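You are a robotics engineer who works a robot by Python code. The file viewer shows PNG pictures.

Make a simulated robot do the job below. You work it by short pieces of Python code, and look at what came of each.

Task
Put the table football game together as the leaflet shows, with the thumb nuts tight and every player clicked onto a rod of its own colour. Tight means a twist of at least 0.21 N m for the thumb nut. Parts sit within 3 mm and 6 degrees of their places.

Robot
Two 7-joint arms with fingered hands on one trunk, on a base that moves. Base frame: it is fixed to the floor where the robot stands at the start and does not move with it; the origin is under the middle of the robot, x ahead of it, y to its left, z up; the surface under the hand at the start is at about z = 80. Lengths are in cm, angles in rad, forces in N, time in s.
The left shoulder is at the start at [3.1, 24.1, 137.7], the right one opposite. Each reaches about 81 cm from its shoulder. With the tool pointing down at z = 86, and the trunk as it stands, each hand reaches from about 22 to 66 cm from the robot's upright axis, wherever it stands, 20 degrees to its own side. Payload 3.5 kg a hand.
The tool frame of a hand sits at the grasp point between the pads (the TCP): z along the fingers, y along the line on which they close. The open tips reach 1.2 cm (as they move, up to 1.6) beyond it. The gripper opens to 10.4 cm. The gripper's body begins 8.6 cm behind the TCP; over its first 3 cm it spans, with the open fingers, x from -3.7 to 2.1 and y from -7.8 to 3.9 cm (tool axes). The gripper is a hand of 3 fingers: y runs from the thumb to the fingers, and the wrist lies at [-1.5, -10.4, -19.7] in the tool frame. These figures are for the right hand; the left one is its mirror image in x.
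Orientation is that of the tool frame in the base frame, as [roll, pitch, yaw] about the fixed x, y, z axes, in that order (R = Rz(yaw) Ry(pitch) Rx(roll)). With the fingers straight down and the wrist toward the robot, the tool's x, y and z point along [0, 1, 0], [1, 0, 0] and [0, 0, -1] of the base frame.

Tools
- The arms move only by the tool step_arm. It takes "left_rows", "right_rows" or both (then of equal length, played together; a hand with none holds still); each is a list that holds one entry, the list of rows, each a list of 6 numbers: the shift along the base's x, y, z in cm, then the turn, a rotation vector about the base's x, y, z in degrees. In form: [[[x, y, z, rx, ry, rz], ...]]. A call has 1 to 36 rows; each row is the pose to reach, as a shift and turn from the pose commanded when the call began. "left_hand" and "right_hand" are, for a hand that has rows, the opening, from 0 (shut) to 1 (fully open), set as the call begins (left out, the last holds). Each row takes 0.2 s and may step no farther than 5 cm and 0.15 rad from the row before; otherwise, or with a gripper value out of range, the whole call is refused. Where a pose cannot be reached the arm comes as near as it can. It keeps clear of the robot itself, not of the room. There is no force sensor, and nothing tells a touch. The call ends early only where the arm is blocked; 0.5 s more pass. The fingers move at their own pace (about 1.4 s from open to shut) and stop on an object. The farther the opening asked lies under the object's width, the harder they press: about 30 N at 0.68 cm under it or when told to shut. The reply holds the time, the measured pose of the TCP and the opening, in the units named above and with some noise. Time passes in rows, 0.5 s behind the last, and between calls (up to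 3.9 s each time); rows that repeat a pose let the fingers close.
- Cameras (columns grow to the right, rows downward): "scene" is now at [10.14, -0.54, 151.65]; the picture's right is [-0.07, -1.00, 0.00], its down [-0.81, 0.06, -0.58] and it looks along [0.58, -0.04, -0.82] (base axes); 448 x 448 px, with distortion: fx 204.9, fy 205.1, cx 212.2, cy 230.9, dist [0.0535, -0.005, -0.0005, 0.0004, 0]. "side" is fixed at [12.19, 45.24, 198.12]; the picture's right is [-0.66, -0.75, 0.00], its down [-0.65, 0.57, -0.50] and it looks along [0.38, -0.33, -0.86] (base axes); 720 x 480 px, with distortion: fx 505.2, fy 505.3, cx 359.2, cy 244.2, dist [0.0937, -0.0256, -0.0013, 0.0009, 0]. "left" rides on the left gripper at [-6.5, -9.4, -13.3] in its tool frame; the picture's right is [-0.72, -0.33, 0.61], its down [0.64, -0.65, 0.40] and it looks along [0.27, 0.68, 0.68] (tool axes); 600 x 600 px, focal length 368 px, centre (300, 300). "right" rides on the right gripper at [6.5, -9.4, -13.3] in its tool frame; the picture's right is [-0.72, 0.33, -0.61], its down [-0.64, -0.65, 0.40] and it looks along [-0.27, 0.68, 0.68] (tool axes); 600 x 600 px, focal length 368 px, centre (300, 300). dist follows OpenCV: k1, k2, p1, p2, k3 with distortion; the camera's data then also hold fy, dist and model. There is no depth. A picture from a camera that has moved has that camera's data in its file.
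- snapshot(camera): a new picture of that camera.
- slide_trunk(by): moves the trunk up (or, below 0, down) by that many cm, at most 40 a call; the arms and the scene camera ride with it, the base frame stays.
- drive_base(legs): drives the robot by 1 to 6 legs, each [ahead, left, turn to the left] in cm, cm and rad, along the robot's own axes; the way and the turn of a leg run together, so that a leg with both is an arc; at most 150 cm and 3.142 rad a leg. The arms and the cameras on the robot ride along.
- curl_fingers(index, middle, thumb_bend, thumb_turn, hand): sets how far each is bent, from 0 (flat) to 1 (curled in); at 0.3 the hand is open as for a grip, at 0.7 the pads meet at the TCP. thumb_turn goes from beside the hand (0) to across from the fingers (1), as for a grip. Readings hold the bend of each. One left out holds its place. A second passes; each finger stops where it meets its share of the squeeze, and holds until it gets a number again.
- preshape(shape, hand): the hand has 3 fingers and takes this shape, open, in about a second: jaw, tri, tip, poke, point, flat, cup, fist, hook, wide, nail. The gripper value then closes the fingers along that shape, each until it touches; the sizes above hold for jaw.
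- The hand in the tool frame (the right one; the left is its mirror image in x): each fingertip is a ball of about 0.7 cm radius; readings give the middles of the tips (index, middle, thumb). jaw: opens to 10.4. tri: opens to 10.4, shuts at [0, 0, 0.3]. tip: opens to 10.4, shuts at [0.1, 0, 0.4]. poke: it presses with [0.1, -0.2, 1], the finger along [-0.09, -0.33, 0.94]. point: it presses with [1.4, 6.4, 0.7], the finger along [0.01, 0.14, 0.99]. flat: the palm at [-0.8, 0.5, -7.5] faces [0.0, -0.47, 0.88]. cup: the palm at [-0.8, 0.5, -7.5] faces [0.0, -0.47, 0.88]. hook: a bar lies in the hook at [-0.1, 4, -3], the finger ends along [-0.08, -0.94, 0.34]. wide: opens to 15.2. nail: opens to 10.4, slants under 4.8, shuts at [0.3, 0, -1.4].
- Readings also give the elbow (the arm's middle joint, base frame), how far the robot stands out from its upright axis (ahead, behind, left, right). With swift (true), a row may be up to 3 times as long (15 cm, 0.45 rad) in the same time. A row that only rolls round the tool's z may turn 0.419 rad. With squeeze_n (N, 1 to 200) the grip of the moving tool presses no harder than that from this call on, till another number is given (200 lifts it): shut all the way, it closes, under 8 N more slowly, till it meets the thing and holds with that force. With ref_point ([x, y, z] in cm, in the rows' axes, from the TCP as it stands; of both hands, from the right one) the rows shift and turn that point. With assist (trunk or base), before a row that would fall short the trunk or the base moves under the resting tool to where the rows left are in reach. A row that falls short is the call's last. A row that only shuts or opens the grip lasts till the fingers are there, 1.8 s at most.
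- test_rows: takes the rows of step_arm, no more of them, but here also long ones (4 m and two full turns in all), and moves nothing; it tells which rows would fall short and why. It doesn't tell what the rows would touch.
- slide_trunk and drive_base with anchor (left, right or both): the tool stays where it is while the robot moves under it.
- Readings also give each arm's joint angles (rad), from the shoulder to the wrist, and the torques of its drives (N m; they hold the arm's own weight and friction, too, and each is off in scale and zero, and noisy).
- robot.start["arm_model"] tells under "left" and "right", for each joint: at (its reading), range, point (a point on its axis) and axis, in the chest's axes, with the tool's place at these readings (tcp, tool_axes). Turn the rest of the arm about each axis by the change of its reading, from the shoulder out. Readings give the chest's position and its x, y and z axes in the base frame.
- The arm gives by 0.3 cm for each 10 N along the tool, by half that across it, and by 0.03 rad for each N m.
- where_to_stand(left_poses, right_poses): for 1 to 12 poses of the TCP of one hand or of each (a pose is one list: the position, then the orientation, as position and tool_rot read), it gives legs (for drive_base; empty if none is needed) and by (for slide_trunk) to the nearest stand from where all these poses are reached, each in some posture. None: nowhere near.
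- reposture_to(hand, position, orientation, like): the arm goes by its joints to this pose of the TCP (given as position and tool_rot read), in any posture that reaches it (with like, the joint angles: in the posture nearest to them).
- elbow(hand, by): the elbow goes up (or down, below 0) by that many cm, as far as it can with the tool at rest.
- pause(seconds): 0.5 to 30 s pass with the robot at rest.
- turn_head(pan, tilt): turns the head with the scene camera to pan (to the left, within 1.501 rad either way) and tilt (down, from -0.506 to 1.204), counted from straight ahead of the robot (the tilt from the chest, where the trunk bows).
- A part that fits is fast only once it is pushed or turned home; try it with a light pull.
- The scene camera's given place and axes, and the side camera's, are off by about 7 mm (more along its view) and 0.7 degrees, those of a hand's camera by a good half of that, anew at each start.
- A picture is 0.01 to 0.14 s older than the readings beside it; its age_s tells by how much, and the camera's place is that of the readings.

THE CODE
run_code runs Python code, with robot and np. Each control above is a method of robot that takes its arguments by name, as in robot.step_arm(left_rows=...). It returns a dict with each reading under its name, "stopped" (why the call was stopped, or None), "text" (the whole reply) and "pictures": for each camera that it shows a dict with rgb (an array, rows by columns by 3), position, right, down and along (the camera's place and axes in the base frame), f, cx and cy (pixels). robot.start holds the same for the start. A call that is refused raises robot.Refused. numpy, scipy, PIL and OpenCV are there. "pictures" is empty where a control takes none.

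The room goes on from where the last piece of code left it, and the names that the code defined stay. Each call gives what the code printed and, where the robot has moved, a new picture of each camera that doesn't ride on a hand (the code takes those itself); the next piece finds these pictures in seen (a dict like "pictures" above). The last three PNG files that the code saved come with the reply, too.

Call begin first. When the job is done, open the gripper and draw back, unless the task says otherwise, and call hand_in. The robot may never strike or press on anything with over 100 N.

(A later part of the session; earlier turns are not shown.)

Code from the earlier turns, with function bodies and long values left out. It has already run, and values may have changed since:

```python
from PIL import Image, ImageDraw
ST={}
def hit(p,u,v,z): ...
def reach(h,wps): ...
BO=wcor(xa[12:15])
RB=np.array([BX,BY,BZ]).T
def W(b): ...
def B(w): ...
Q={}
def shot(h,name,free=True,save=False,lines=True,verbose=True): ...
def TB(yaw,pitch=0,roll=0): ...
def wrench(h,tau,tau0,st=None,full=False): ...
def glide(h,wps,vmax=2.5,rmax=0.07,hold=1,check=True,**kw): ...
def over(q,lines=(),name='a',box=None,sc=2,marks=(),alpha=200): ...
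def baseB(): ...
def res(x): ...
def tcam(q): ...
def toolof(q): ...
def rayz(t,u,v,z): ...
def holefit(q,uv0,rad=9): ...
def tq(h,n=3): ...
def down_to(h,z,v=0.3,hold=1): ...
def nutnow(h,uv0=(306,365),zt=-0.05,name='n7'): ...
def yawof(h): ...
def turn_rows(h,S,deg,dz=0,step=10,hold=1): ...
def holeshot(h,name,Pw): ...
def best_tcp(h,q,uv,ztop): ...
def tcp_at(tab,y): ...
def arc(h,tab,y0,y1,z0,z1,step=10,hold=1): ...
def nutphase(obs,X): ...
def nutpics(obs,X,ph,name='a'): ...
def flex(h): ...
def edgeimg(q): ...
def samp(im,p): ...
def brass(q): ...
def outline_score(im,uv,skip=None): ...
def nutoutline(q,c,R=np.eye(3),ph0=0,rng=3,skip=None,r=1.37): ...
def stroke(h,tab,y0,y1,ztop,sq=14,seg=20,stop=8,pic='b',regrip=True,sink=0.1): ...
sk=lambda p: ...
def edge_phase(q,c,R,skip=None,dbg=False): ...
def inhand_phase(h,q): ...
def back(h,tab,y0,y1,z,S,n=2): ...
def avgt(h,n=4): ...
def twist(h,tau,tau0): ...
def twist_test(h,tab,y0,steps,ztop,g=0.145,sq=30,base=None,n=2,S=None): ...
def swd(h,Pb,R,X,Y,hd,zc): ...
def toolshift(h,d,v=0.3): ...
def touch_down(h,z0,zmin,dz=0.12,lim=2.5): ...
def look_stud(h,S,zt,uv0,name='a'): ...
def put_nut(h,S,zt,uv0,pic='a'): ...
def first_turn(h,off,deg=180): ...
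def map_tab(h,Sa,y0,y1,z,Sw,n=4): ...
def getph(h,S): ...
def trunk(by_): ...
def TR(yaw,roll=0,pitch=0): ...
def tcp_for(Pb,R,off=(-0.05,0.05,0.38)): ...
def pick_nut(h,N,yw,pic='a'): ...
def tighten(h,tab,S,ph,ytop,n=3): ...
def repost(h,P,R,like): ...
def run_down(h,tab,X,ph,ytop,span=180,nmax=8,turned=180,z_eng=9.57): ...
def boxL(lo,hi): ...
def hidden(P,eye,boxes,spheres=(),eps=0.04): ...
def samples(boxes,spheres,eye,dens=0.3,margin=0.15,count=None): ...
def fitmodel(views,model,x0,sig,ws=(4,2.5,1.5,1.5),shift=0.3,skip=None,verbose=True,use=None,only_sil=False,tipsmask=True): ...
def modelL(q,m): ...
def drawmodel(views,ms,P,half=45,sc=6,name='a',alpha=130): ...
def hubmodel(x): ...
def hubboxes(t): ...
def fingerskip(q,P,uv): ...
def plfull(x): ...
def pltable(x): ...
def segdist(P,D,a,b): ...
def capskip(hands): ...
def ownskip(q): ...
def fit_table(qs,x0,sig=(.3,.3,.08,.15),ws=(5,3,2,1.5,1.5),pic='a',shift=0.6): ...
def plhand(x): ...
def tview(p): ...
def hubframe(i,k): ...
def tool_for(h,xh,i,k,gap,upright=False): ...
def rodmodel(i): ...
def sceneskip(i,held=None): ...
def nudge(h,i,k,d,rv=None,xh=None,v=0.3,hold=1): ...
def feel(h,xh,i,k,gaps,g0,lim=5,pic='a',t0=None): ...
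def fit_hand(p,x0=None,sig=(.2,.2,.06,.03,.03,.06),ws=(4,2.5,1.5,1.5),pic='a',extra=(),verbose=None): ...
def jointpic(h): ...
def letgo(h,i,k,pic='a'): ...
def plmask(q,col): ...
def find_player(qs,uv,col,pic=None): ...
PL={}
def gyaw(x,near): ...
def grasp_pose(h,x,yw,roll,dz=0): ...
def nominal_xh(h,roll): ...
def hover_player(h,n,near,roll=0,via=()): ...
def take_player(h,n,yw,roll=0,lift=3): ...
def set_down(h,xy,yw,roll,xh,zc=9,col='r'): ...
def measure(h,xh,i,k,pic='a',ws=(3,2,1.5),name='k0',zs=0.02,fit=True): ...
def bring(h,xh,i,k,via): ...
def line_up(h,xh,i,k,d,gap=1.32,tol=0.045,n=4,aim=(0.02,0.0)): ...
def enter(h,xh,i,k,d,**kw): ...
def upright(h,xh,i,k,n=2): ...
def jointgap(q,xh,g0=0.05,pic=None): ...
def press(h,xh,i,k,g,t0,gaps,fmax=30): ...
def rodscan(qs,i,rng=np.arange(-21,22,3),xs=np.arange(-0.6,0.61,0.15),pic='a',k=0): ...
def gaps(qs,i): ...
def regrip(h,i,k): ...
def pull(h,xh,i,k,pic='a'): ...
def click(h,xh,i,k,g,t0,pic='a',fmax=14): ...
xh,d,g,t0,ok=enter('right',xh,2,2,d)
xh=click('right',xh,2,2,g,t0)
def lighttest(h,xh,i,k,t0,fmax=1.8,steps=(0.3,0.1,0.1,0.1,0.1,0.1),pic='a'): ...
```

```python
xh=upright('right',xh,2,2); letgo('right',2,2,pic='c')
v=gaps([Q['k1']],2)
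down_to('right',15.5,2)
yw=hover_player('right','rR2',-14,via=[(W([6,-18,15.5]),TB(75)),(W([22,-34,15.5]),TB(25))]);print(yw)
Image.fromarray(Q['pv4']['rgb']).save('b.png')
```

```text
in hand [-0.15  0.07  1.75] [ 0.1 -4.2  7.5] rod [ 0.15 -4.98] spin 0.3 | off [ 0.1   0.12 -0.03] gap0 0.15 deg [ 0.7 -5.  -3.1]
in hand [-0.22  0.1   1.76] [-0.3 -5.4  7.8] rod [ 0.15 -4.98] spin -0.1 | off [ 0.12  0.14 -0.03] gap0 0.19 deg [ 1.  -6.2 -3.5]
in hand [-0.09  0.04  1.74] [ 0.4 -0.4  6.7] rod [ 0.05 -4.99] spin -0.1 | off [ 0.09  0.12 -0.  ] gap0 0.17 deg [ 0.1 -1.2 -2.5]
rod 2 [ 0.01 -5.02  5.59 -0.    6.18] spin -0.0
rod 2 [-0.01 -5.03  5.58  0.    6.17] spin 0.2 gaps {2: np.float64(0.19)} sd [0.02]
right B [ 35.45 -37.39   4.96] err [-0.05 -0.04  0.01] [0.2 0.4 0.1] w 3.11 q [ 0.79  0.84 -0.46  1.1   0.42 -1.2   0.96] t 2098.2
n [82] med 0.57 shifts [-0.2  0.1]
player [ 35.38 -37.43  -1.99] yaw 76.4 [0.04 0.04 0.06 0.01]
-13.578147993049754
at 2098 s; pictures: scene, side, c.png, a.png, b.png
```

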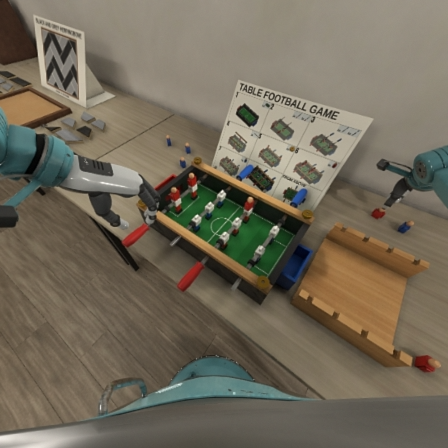

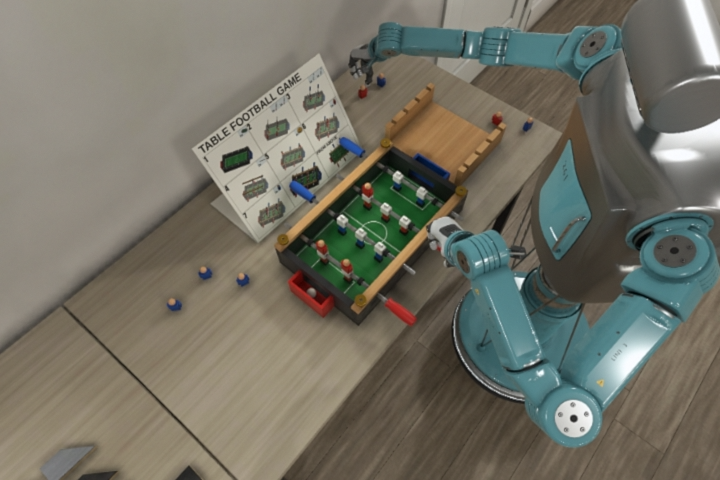

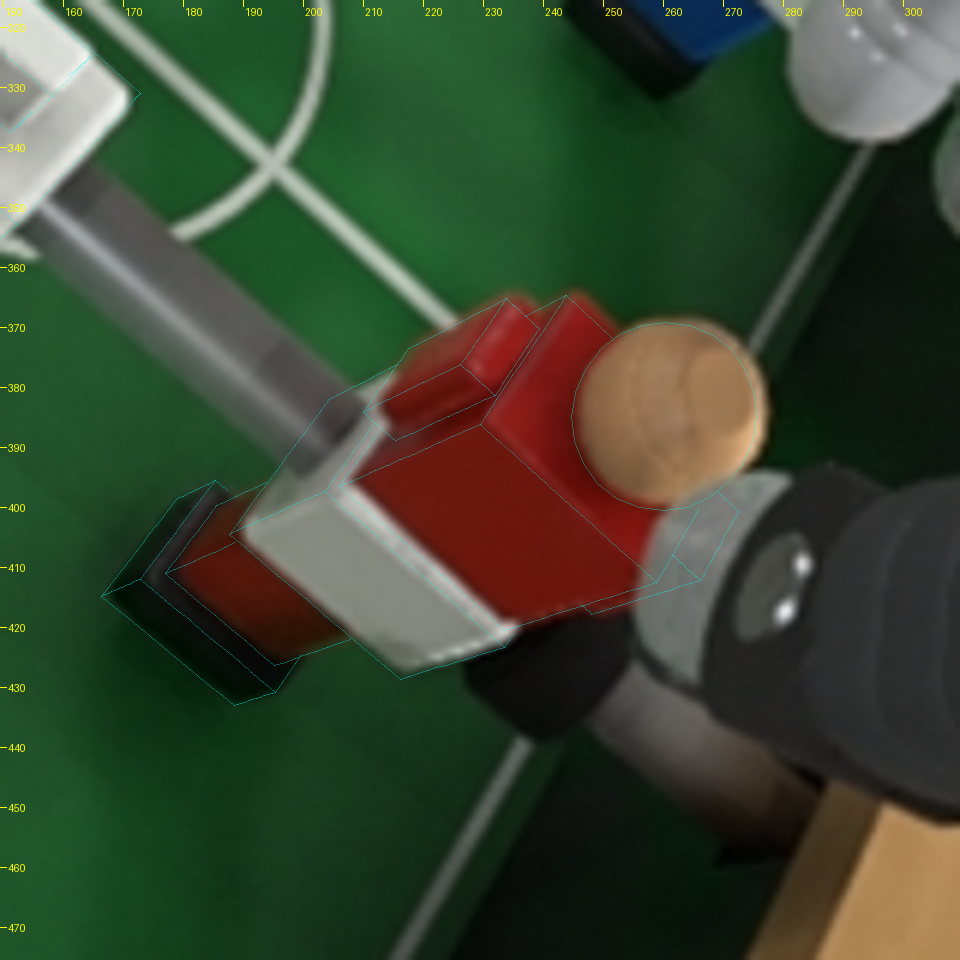

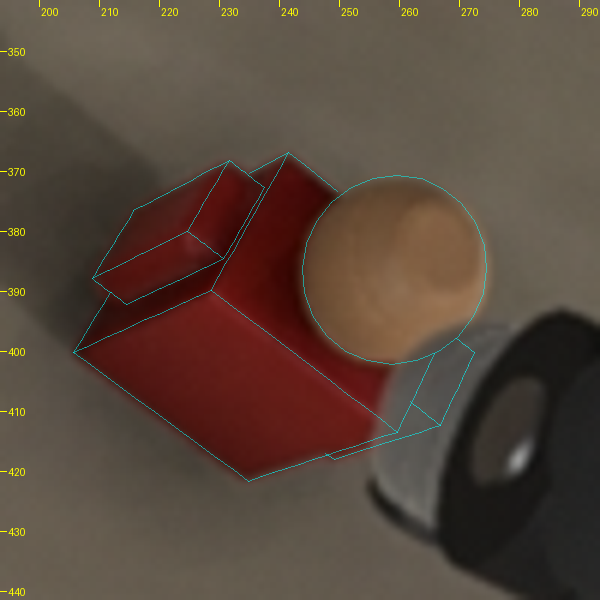

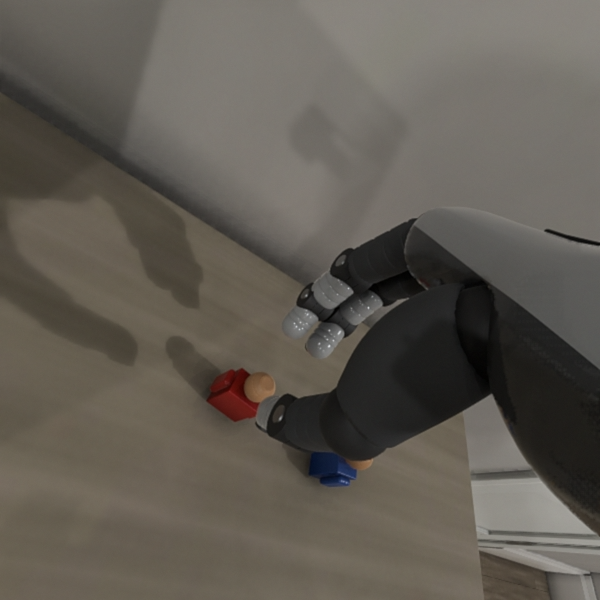

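```python
xh=take_player('right','rR2',yw,0)
xh,d=bring('right',xh,2,1,via=[(W([19,-34,15.5]),TB(35)),(W([2,-18,15.5]),TB(80))])
```

```text
right B [ 35.46 -37.51  -0.19] err [-0.02 -0.06 -0.14] [0.2 0.4 0. ] w 3.11 q [ 0.77  0.78 -0.47  0.95  0.37 -1.07  0.97] t 2100.3
off [-0.02 -0.03 -0.07] 0.3
[[0.81, 1.23, 0.4], [-1.02, 1.3, 0.25], [-0.09, -1.25, 0.19]]
in hand [-0.1   0.07  1.78] [-0.9 -2.3  0.3]
right B [ 0.12 -5.15 10.86] err [ 0.15 -0.08 -0.06] [0.1 0.  0.2] w 1.25 q [ 0.88  0.54 -0.78  1.79  0.98 -1.31 -0.  ] t 2115.0
in hand [-0.14  0.06  1.78] [ 0.2 -1.4 -0.7] rod [-0.01 -5.01] spin 0.2 | off [ 0.18 -0.06  2.54] gap0 2.60 deg [-1.3  0.7  1.1]
at 2115 s; pictures: scene, side, b.png, a.png
```

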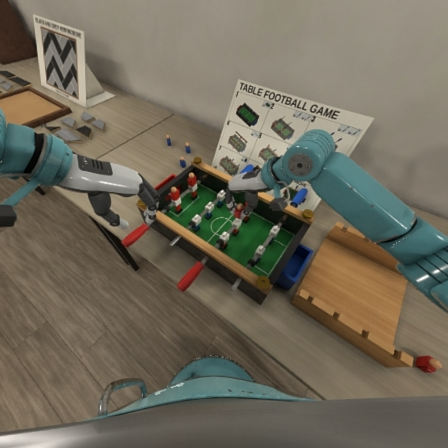

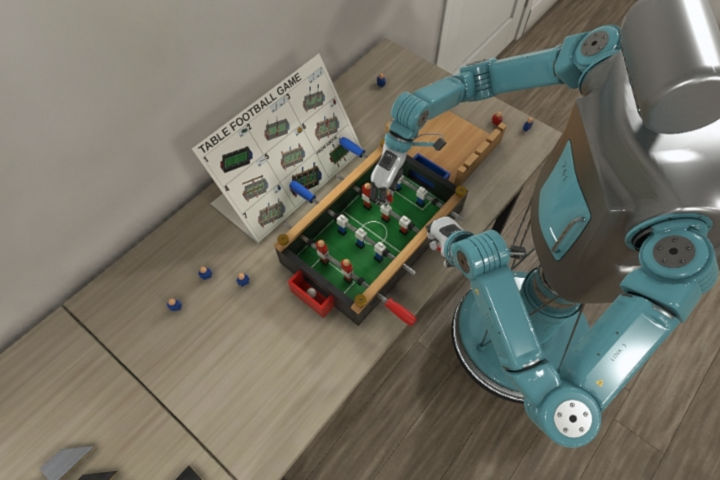

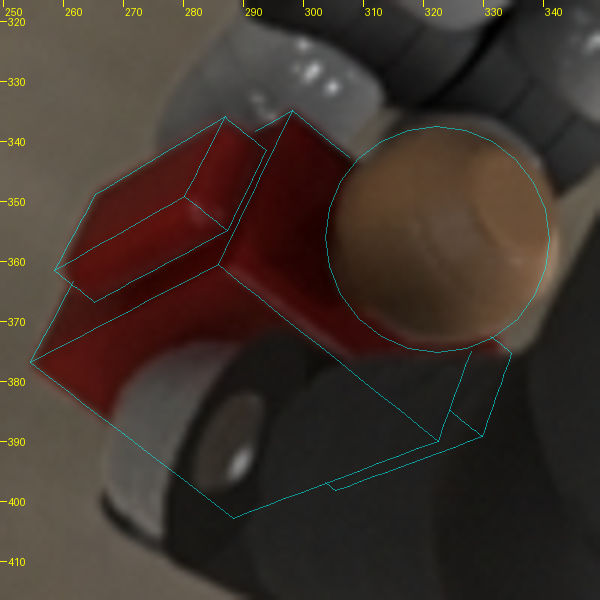

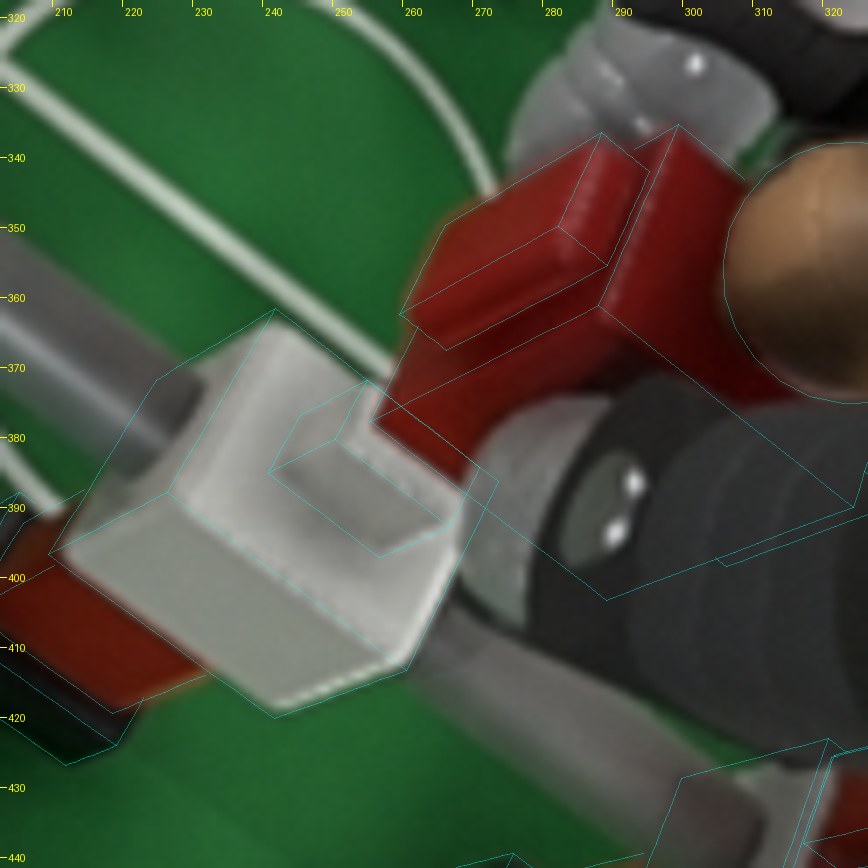

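```python
xh,d,g,t0,ok=enter('right',xh,2,1,d,aim=(0.0,0.0))
if ok:
    xh=click('right',xh,2,1,g,t0,pic='b')
    lighttest('right',xh,2,1,t0,pic='c')
```

```text
in hand [-0.13  0.08  1.78] [ 0.1 -1.8 -1.2] rod [-0.02 -5.  ] spin -0.0 | off [-0.1   0.08  1.35] gap0 1.38 deg [-0.9  0.4  1.6]
in hand [-0.11  0.06  1.78] [ 0.2 -1.9 -0.5] rod [-0.02 -5.02] spin 0.1 | off [-0.12  0.08  1.24] gap0 1.24 deg [-1.   0.1 -0.2]
in hand [-0.11  0.06  1.78] [-0.3 -1.9  0. ] rod [-0.03 -5.01] spin 0.1 | off [-0.08  0.    1.25] gap0 1.20 deg [-0.5  0.  -0.8]
in hand [-0.11  0.06  1.78] [-0.3 -2.  -0. ] rod [-0.03 -5.01] spin 0.2 | off [-0.06  0.    1.35] gap0 1.30 deg [-0.5 -0.  -0.7]
cmd gap 1.1 F [-0.2  0.3 -0.3] in hand [-0.09  0.07  1.78] [-0.5 -1.9  0.2] rod [-0.02 -5.01] spin 0.1 | off [-0.08  0.02  1.14] gap0 1.11 deg [-0.3  0.1 -1. ]
cmd gap 0.92 F [-0.4  0.  -0.7] in hand [-0.1   0.07  1.78] [-0.7 -2.5  0.2] rod [-0.02 -5.02] spin 0.0 | off [-0.05  0.03  0.95] gap0 0.94 deg [ 0.  -0.6 -1. ]
cmd gap 0.74 F [-0.2 -0.2 -2.3] in hand [-0.12  0.09  1.78] [-1.2 -3.1  0.6] rod [-0.02 -5.02] spin 0.8 | off [0.03 0.02 0.81] gap0 0.85 deg [-0.2 -1.1 -1.3]
cmd gap 0.5 F [-0.6 -0.6  0.4] in hand [-0.12  0.07  1.78] [-1.  -3.2  0.6] rod [-0.08 -5.04] spin 1.7 | off [0.06 0.04 0.46] gap0 0.55 deg [-1.4 -1.2 -1.3]
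cmd gap 0.25 F [-0.3  0.   0. ] in hand [-0.12  0.07  1.78] [-1.  -2.9  0.7] rod [-0.08 -5.05] spin 1.8 | off [0.07 0.04 0.24] gap0 0.35 deg [-1.6 -1.  -1.4]
ENTERED
press [(0.05, -0.1, [0.03, -0.0, -0.2]), (-0.15, -2.6, [-0.05, 0.08, -0.31]), (-0.35, -4.9, [-0.03, 0.08, -0.32]), (-0.55, -8.2, [-0.02, 0.09, -0.35]), (-0.75, -9.8, [-0.03, 0.08, -0.37]), (-0.95, -13.1, [-0.01, 0.05, -0.4]), (-1.15, -14.5, [-0.0, 0.04, -0.43])]
lift 0.16 gap 0.12 -> 0.09 F [ 0.1 -0.2  1.4]
pull (cmd, lift, gap, F) [(0.0, 0.0, 0.08), (0.3, 0.17, 0.14, 1.6), (0.4, 0.23, 0.09, 1.3), (0.5, 0.3, 0.14, 2.3)]
at 2152 s; pictures: scene, side, a.png, b.png, c.png
```

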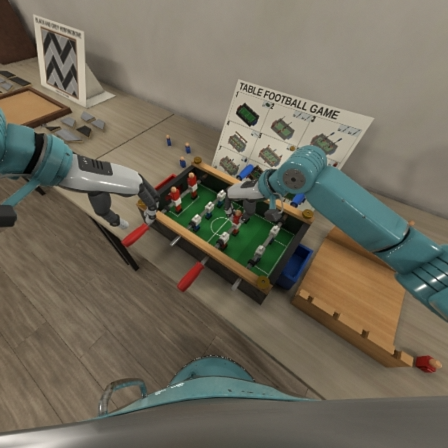

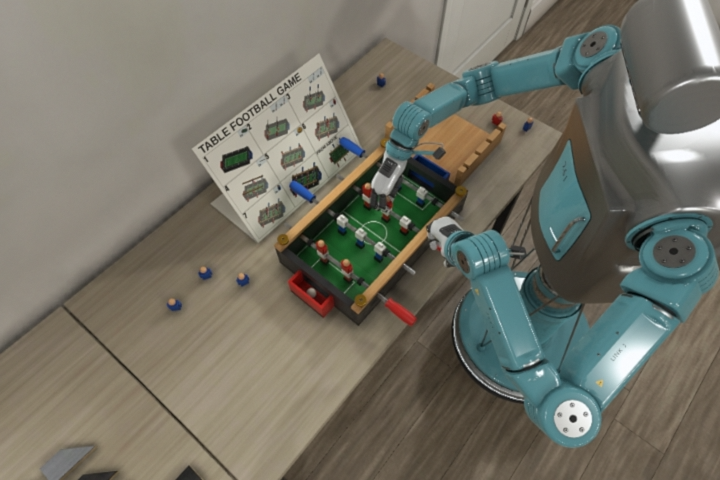

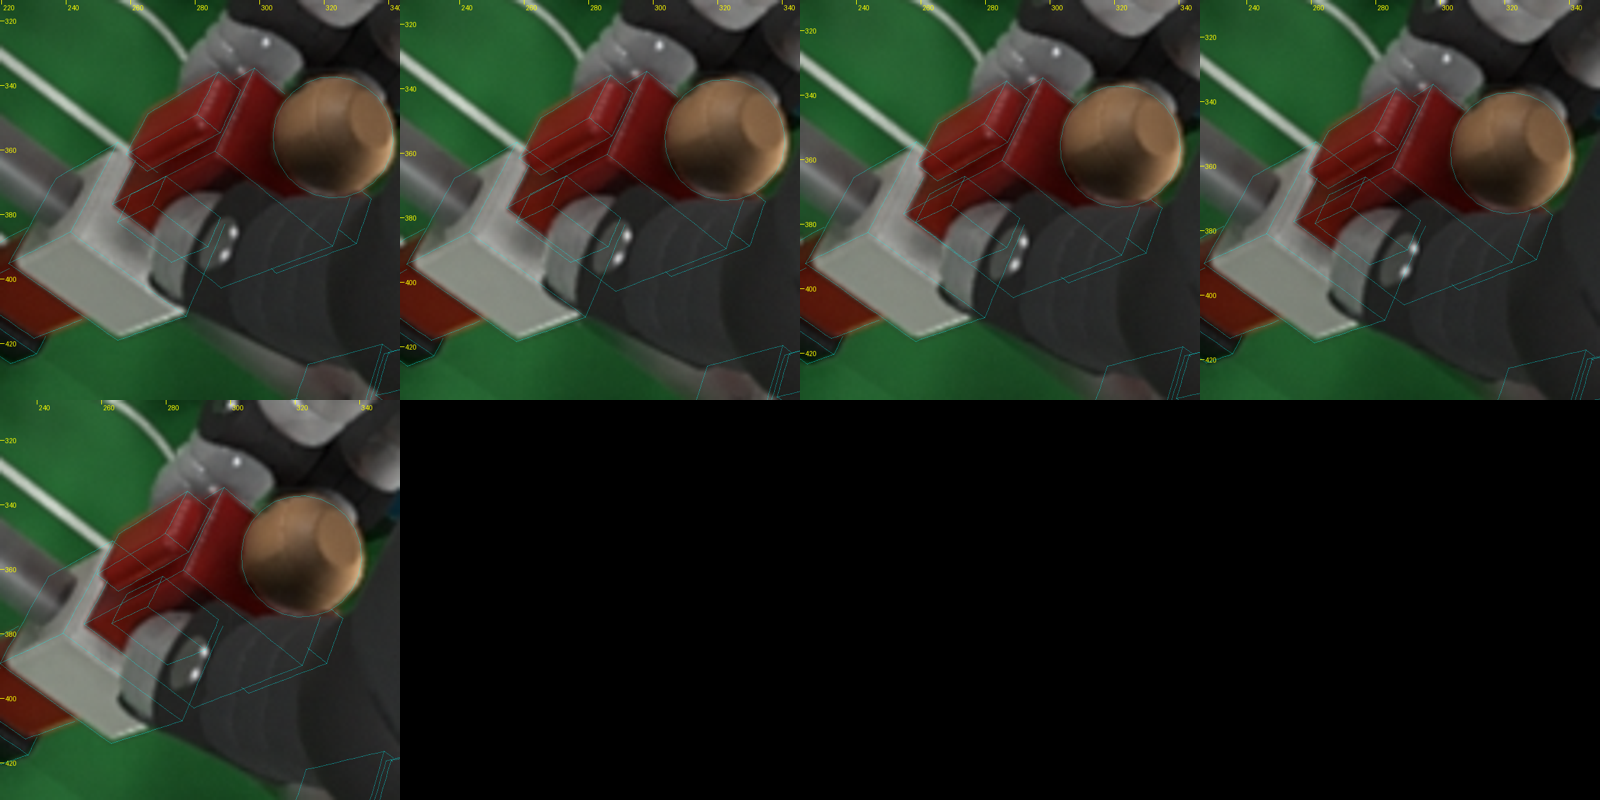

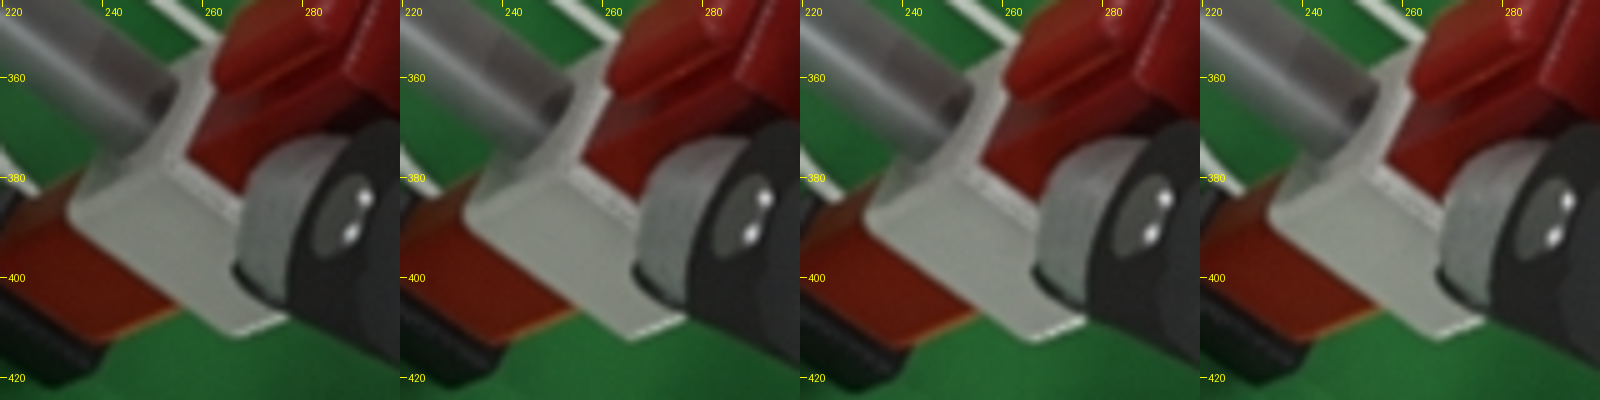

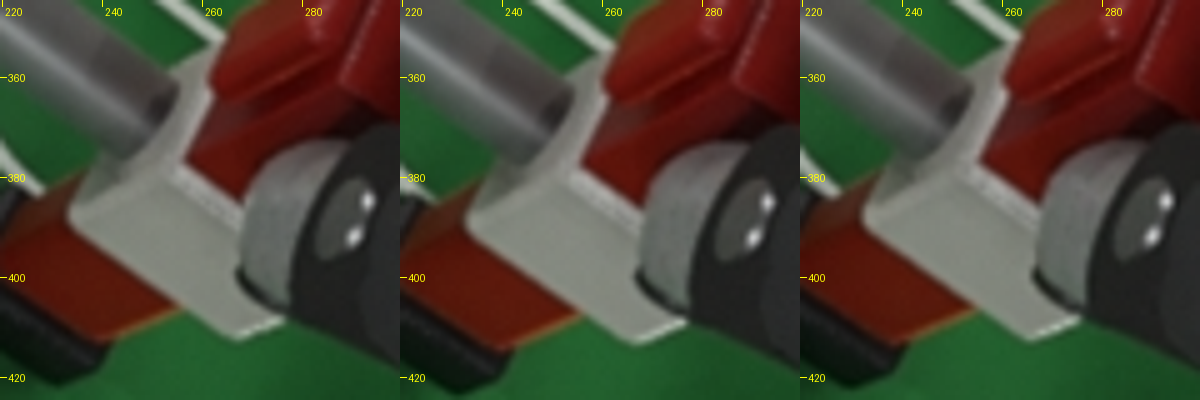

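```python
xh=upright('right',xh,2,1); letgo('right',2,1,pic='c')
v=gaps([Q['k1']],2)
down_to('right',16,2)
print(reach('right',[(W([3,-25,16]),TB(80)),(W([2,-52,12]),TB(75))]),swd('right',[2,-52,12],TB(75),*baseB(),122.4))
s=seen['scene'];over(s,[],'a',box=(360,320,448,400),sc=9)
```

```text
in hand [-0.11  0.1   1.78] [-0.6 -2.8  1. ] rod [-0.08 -5.02] spin -0.1 | off [ 0.11  0.08 -0.06] gap0 0.11 deg [ 0.2 -0.9 -1.9]
rod 2 [-0.07 -5.03  5.61  0.    6.17] spin 0.1
rod 2 [-0.09 -5.04  5.59  0.01  6.16] spin 0.3 gaps {1: np.float64(0.16), 2: np.float64(0.05)} sd [0.02 0.2 ]
True 32.0
at 2157 s; pictures: scene, side, c.png, a.png
```

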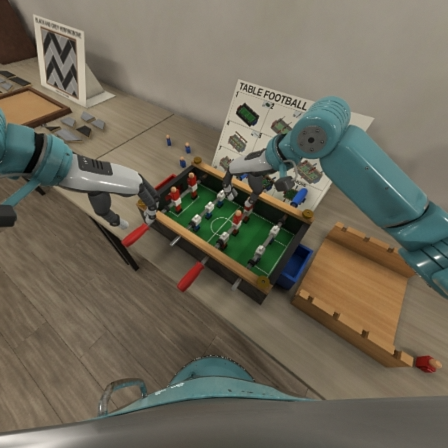

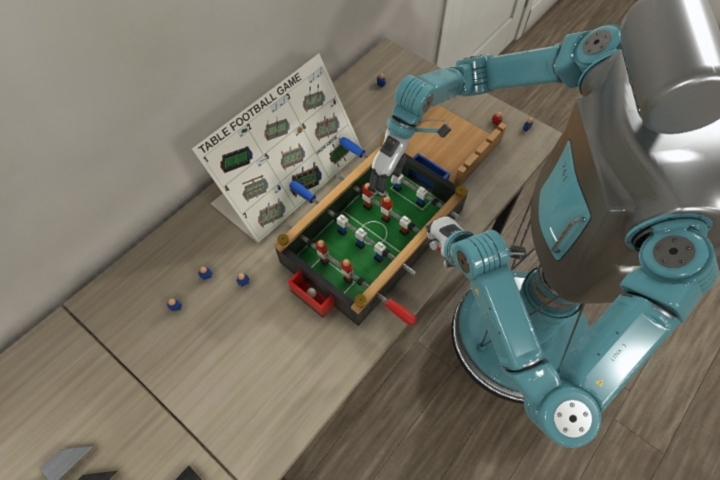

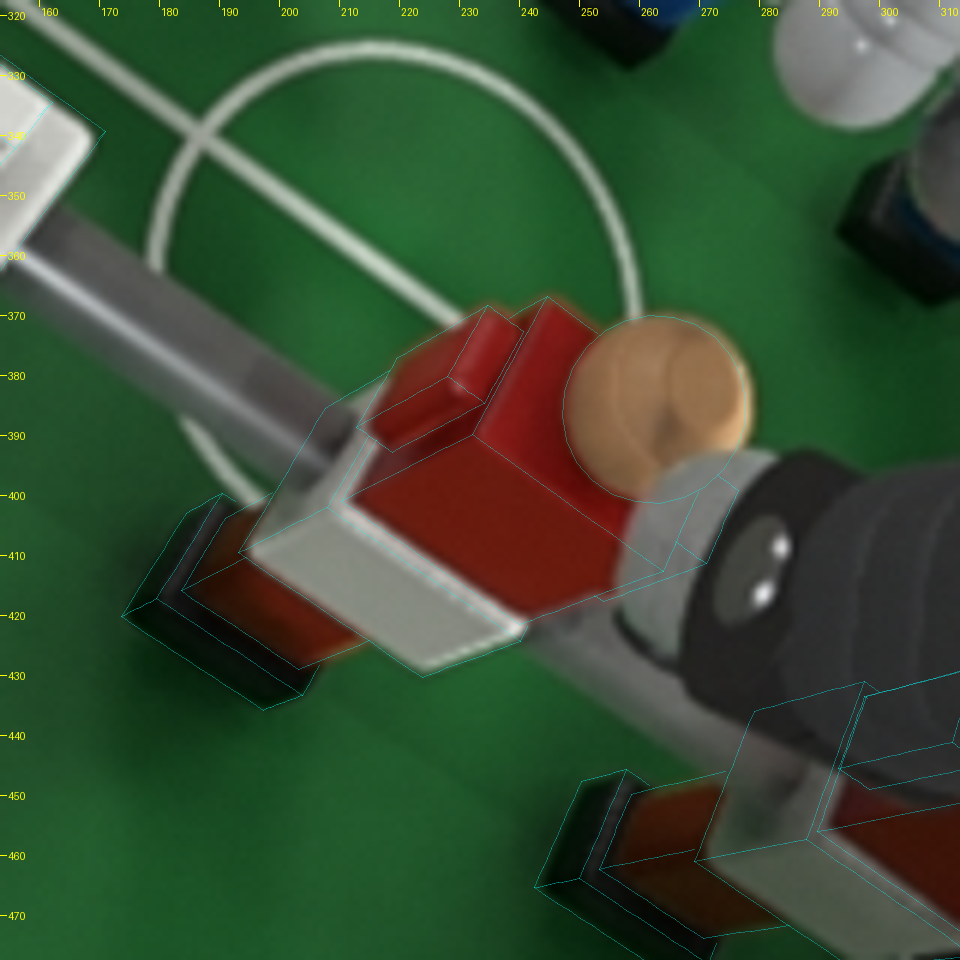

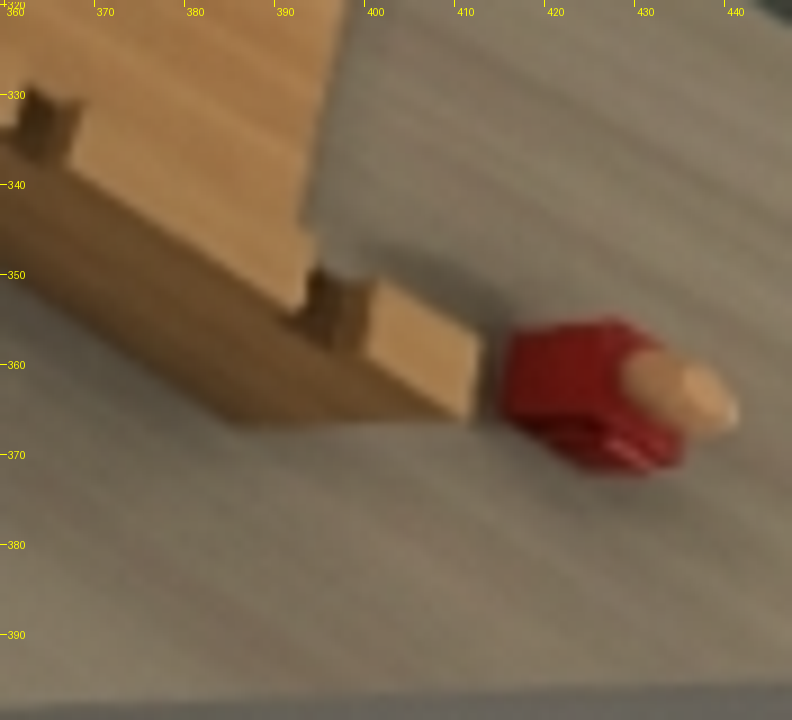

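```python
trunk(7)
glide('right',[(W([3,-25,19]),TB(85)),(W([0,-50,11]),TB(85))],vmax=3,rmax=0.1,hold=2)
q=shot('right','pv1',verbose=False);over(q,[],'a',sc=1.6,marks=[W([-3.2,-55.8,1.75]),W([-12,-59.3,1.75])])
```

```text
chest [23.14, -37.51, 129.18] None L [-22.2   4.9  29.1] R [ 0.1 -5.1 22.8]
right B [  0.02 -50.24  11.15] err [ 0.02 -0.24  0.15] [ 0.3 -0.1 -0. ] w 3.22 q [ 0.99  1.98 -1.82  2.08  2.52 -0.37 -1.66] t 2163.6
at 2164 s; pictures: scene, side, a.png
```

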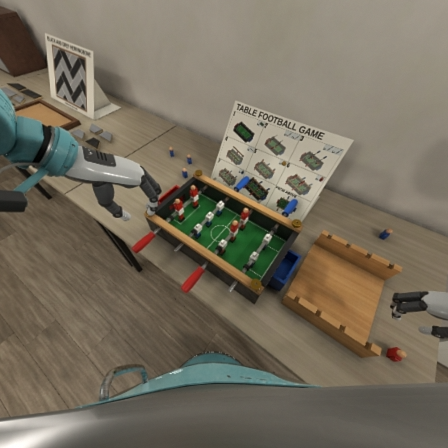

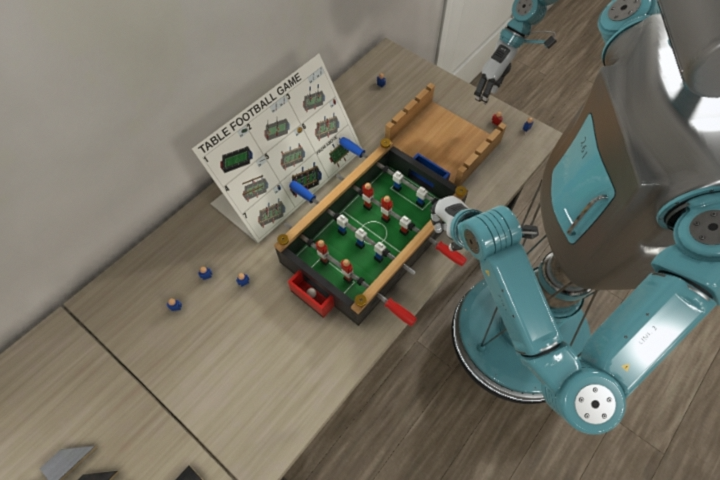

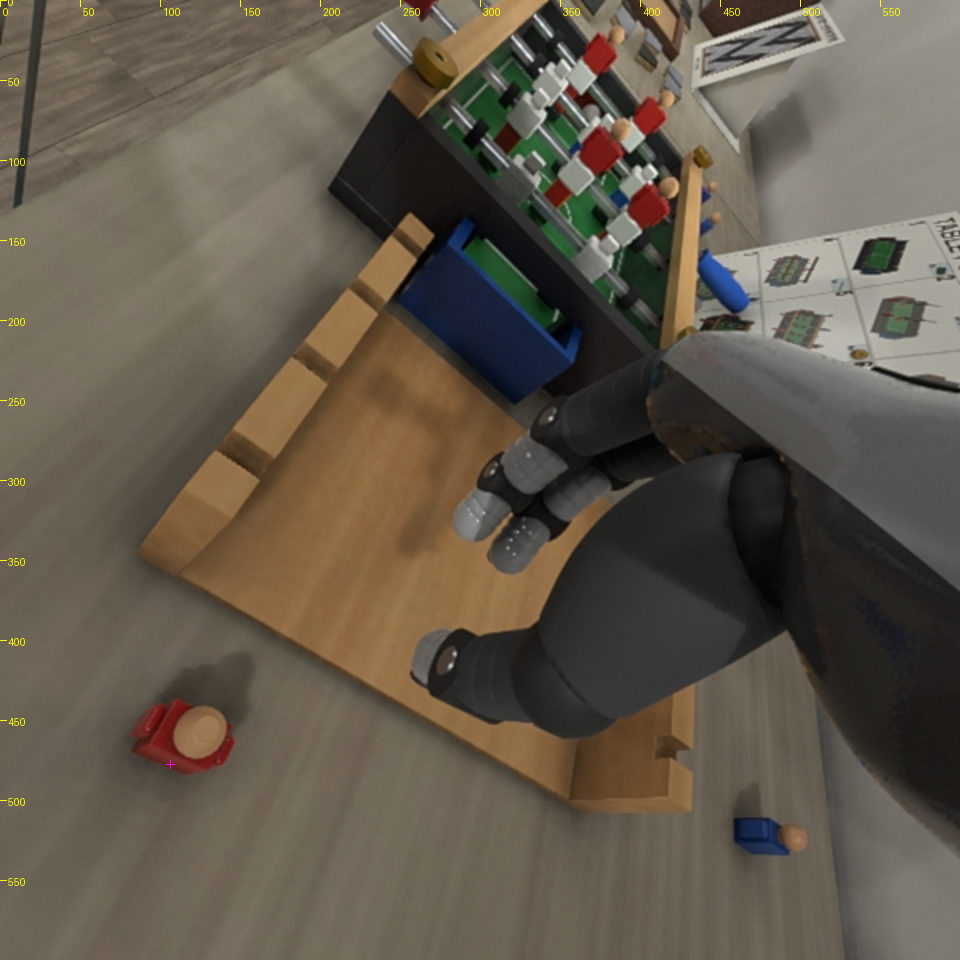

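```python
PL['rR3']=find_player([q],(125,457),'r')
drawmodel([q],[pltable(PL['rR3'])],W(PL['rR3'][:3]+[0,0,2]),half=50,sc=6,name='a')
print(gyaw(PL['rR3'],70))
for uv,z in [((87,345),-1.8),((113,359),-1.8),((115,305),5.4),((141,320),5.4)]: print(uv,B(hit(q,*uv,BO[2]+z)).round(1))
print(robot.start['arm_model']['right'] if 0 else [j['range'] for j in robot.start['arm_model']['right']['joints']] if 'joints' in robot.start['arm_model']['right'] else robot.start['arm_model']['right'])
```

```text
r [ -2.91 -54.58  -1.87] shoulders 2.8 iou 0.79
92.82850737327136
(87, 345) [ -8.  -49.2  -1.8]
(113, 359) [ -6.2 -49.1  -1.8]
(115, 305) [ -8.  -49.5   5.4]
(141, 320) [ -6.6 -49.4   5.4]
{'at': [0.42132, 0.14486, -0.26546, 2.28551, 0.07522, -1.99927, 0.32533], 'range': [[-1.15192, 2.96706], [-0.40143, 2.56563], [-2.56563, 2.56563], [0.03491, 2.51327], [-2.86234, 2.86234], [-2.00713, 2.00713], [-3.00197, 3.00197]], 'point': [[2.0, -17.35, 0.0], [2.0, -24.05, 0.0], [5.66, -25.36, -8.17], [16.78, -27.66, -26.2], [23.01, -24.89, -19.79], [30.8, -19.39, -3.43], [34.25, -19.39, -7.72]], 'axis': [[0.0, -1.0, 0.0], [-0.9126, 0.0, -0.4089], [0.4046, -0.1443, -0.903], [0.1825, -0.9549, 0.2344], [0.4115, 0.2907, 0.8638], [0.2491, -0.9476, 0.2002], [0.6265, 0.0001, -0.7794]], 'slides': [False, False, False, False, False, False, False], 'tcp': [41.86, -17.88, -22.82], 'tool_axes': [[0.0, 1.0, 0.0001], [0.9995, 0.0, 0.0313], [0.0313, 0.0001, -0.9995]]}
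at 2164 s; pictures: a.png
```

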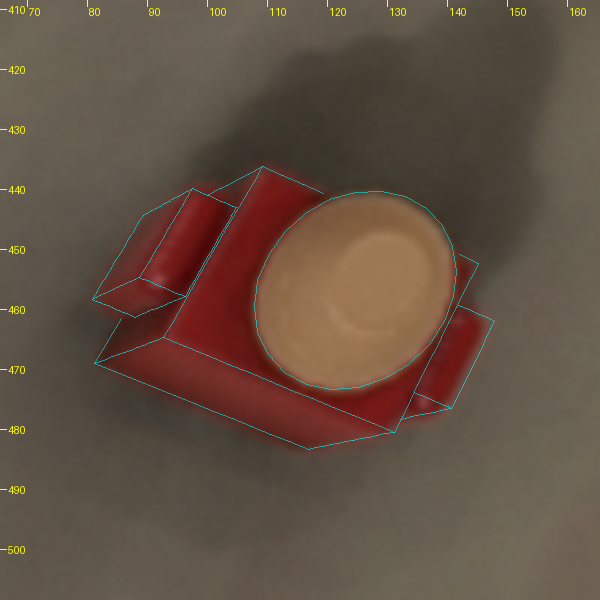

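```python
yw=hover_player('right','rR3',90);print(yw)
Image.fromarray(Q['pv4']['rgb']).save('b.png')
```

```text
right B [ -2.94 -54.38   5.08] err [-0.03  0.1   0.13] [ 0.1  0.1 -0.1] w 3.22 q [ 1.35  1.94 -2.3   1.89  2.6  -0.48 -2.02] t 2166.2
n [85] med 0.56 shifts [-0.1  0. ]
player [ -2.99 -54.56  -1.95] yaw 1.4 [0.04 0.04 0.06 0.01]
91.36300313043893
at 2166 s; pictures: scene, side, a.png, b.png
```

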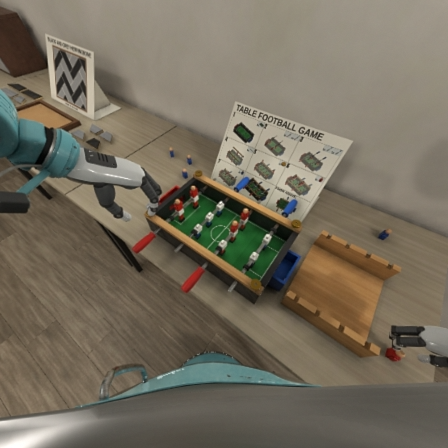

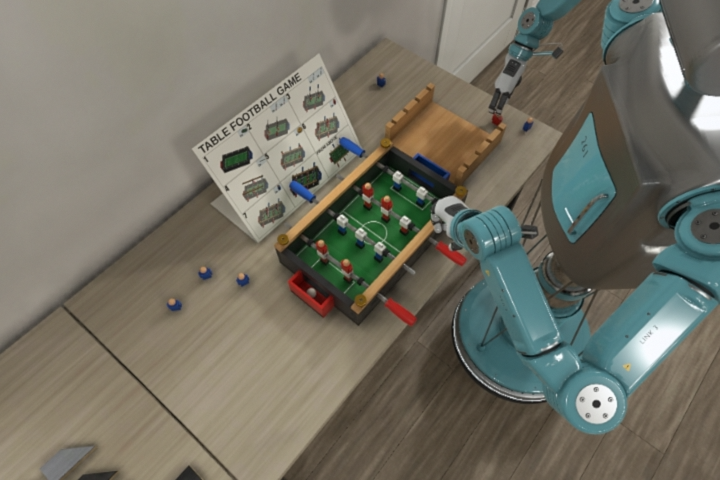

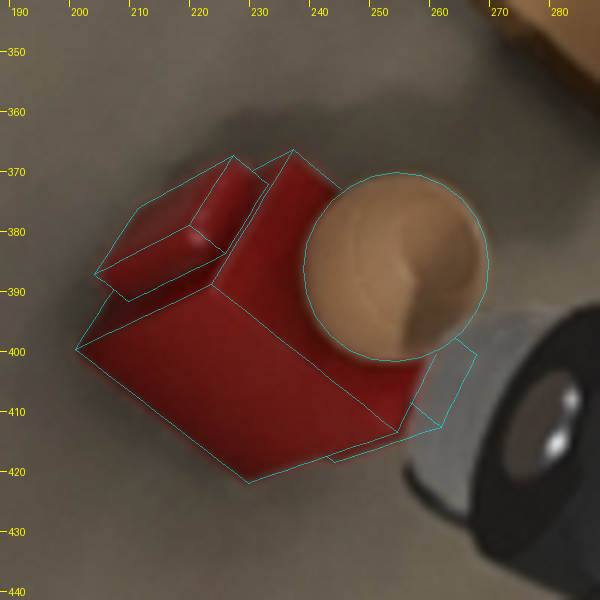

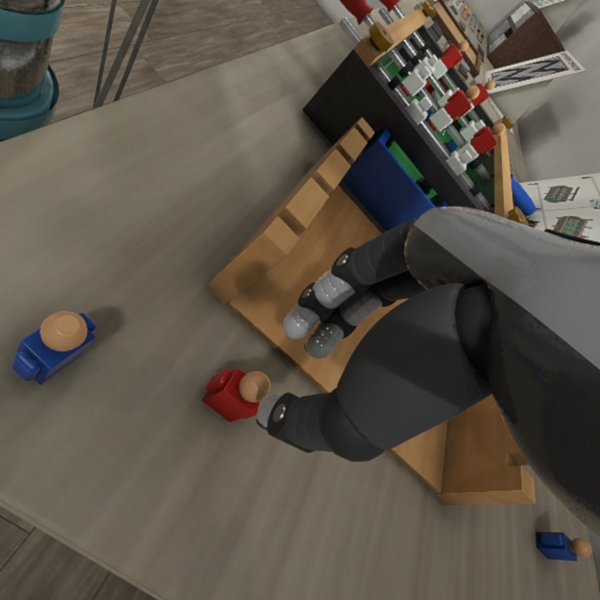

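```python
PL['bR2']=find_player([Q['pv4']],(63,331),'b');print(gyaw(PL['bR2'],45))
xh=take_player('right','rR3',yw,0)
print(ST['right_joint angles'])
xh,d=bring('right',xh,2,0,via=[(W([-1,-40,15.5]),TB(85)),(W([-5,-18,15.5]),TB(88))])
```

```text
b [-11.27 -58.33  -1.87] shoulders 84.0 iou 0.82
-6.045770076242178
right B [ -3.12 -54.28  -0.22] err [-0.13  0.19 -0.17] [ 0.  -0.2 -0.1] w 3.22 q [ 2.27  2.48 -2.56  1.76  1.65 -1.05 -1.55] t 2169.4
off [ 0.01 -0.23 -0.06] -1.3
off [-0.01 -0.02 -0.05] -1.6
[[0.92, 1.17, 0.42], [-0.92, 1.24, 0.33], [0.01, -1.28, 0.28]]
in hand [-0.1  -0.05  1.78] [ 1.2 -1.2  2.2]
[2.107, 2.395, -2.496, 1.855, 1.754, -0.972, -1.508]
right B [-6.47 -5.04 11.01] err [-0.17 -0.01  0.07] [-0.1 -0.1  0. ] w 1.26 q [ 1.48  0.61 -1.92  1.82  0.91 -0.58  0.66] t 2185.0
in hand [-0.09 -0.07  1.78] [ 0.7 -0.2  1.9] rod [-0.04 -5.02] spin -0.3 | off [-0.18 -0.05  2.62] gap0 2.45 deg [0.8 0.8 0.5]
at 2185 s; pictures: scene, side, b.png, a.png
```

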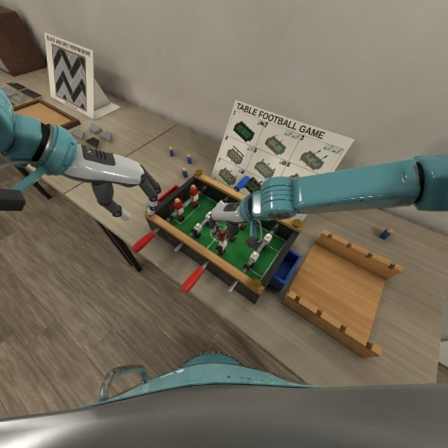

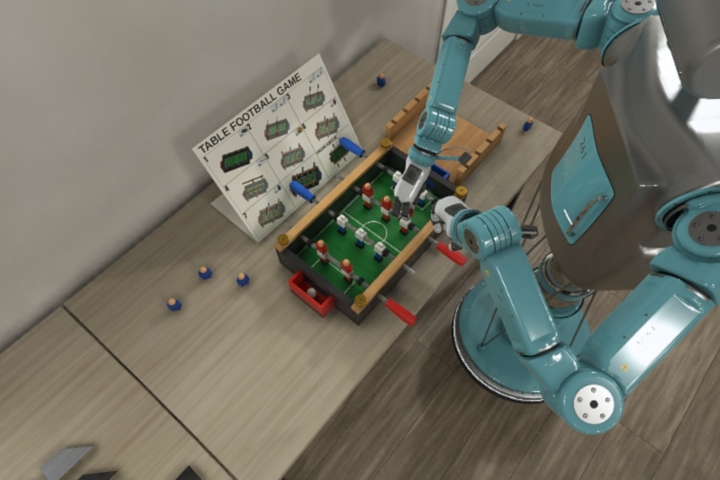

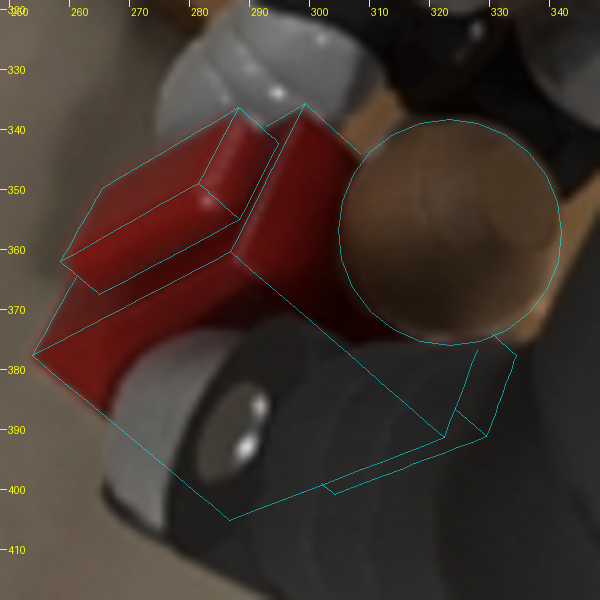

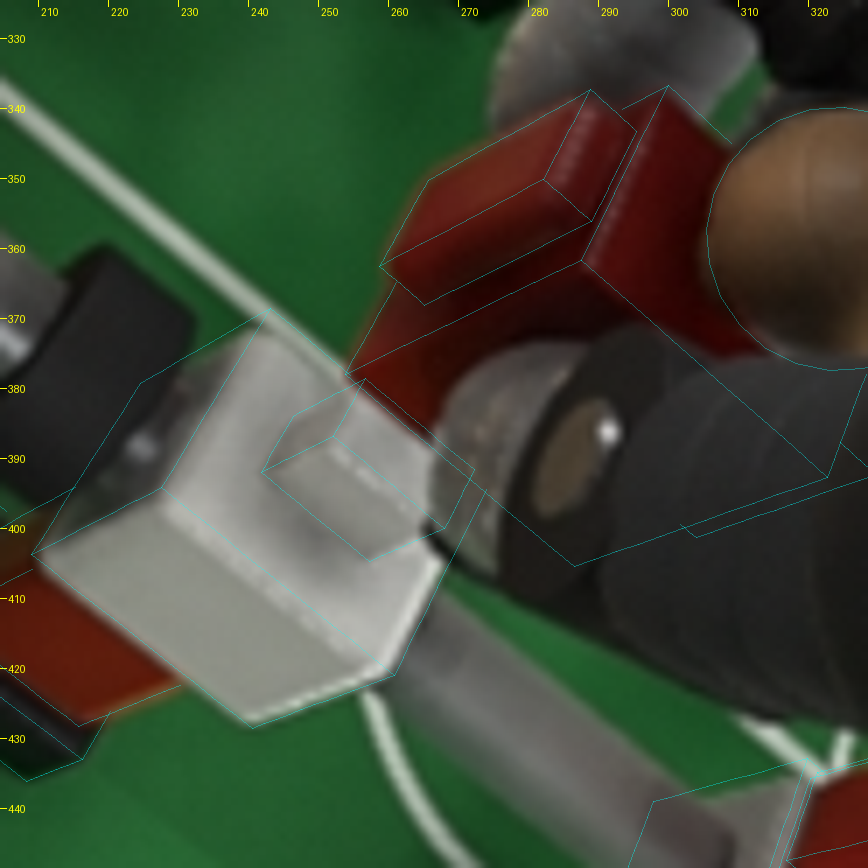

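```python
xh,d,g,t0,ok=enter('right',xh,2,0,d,aim=(0.03,0.03))
if ok:
    xh=click('right',xh,2,0,g,t0,pic='b')
    lighttest('right',xh,2,0,t0,pic='c')
```

```text
in hand [-0.1  -0.07  1.78] [1.4 0.6 2.3] rod [-0.04 -5.02] spin -0.3 | off [0.18 0.1  1.23] gap0 1.44 deg [0.1 1.6 0.1]
in hand [-0.1  -0.07  1.78] [1.5 0.6 2.5] rod [-0.02 -5.  ] spin -0.4 | off [0.   0.02 1.39] gap0 1.41 deg [ 0.1  0.7 -0.1]
cmd gap 1.1 F [-0.3 -0.5  0. ] in hand [-0.1  -0.08  1.78] [1.6 0.6 2.7] rod [-0.03 -4.99] spin -0.4 | off [-0.    0.02  1.07] gap0 1.09 deg [-0.   0.7 -0.3]
cmd gap 0.92 F [-0.1 -0.5  0.2] in hand [-0.09 -0.09  1.78] [1.9 0.8 1.2] rod [-0.02 -4.98] spin -1.1 | off [-0.02 -0.03  0.98] gap0 0.94 deg [0.4 0.8 1.2]
cmd gap 0.74 F [-0.6 -0.3 -0.7] in hand [-0.11 -0.08  1.78] [1.7 0.2 0.8] rod [-0.03 -4.97] spin -2.6 | off [ 0.02 -0.07  0.89] gap0 0.84 deg [2.2 0.2 1.5]
cmd gap 0.5 F [-0.8 -0.4 -1.2] in hand [-0.11 -0.08  1.78] [ 1.8 -0.1  1.7] rod [-0.04 -4.97] spin -3.4 | off [ 0.05 -0.05  0.61] gap0 0.59 deg [ 2.9 -0.1  0.6]
cmd gap 0.25 F [-1.1  1.1 -2. ] in hand [-0.09 -0.08  1.78] [ 1.8 -0.3  2.2] rod [-0.04 -4.99] spin -2.3 | off [ 0.04 -0.05  0.3 ] gap0 0.27 deg [ 1.7 -0.2  0.1]
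ENTERED
press [(0.05, 0.1, [-0.01, 0.05, -0.18]), (-0.15, -2.1, [-0.02, 0.05, -0.22]), (-0.35, -7.3, [-0.0, -0.07, -0.28]), (-0.55, -10.2, [-0.01, 0.03, -0.3]), (-0.75, -13.3, [0.01, 0.03, -0.32]), (-0.95, -14.9, [0.01, 0.05, -0.34])]
lift 0.16 gap 0.12 -> 0.13 F [-0.4  0.5  0.8]
pull (cmd, lift, gap, F) [(0.0, 0.0, 0.11), (0.3, 0.16, 0.15, 0.9), (0.4, 0.2, 0.09, 1.7), (0.5, 0.36, 0.09, 1.6), (0.6, 0.37, 0.09, 2.5)]
at 2222 s; pictures: scene, side, a.png, b.png, c.png
```

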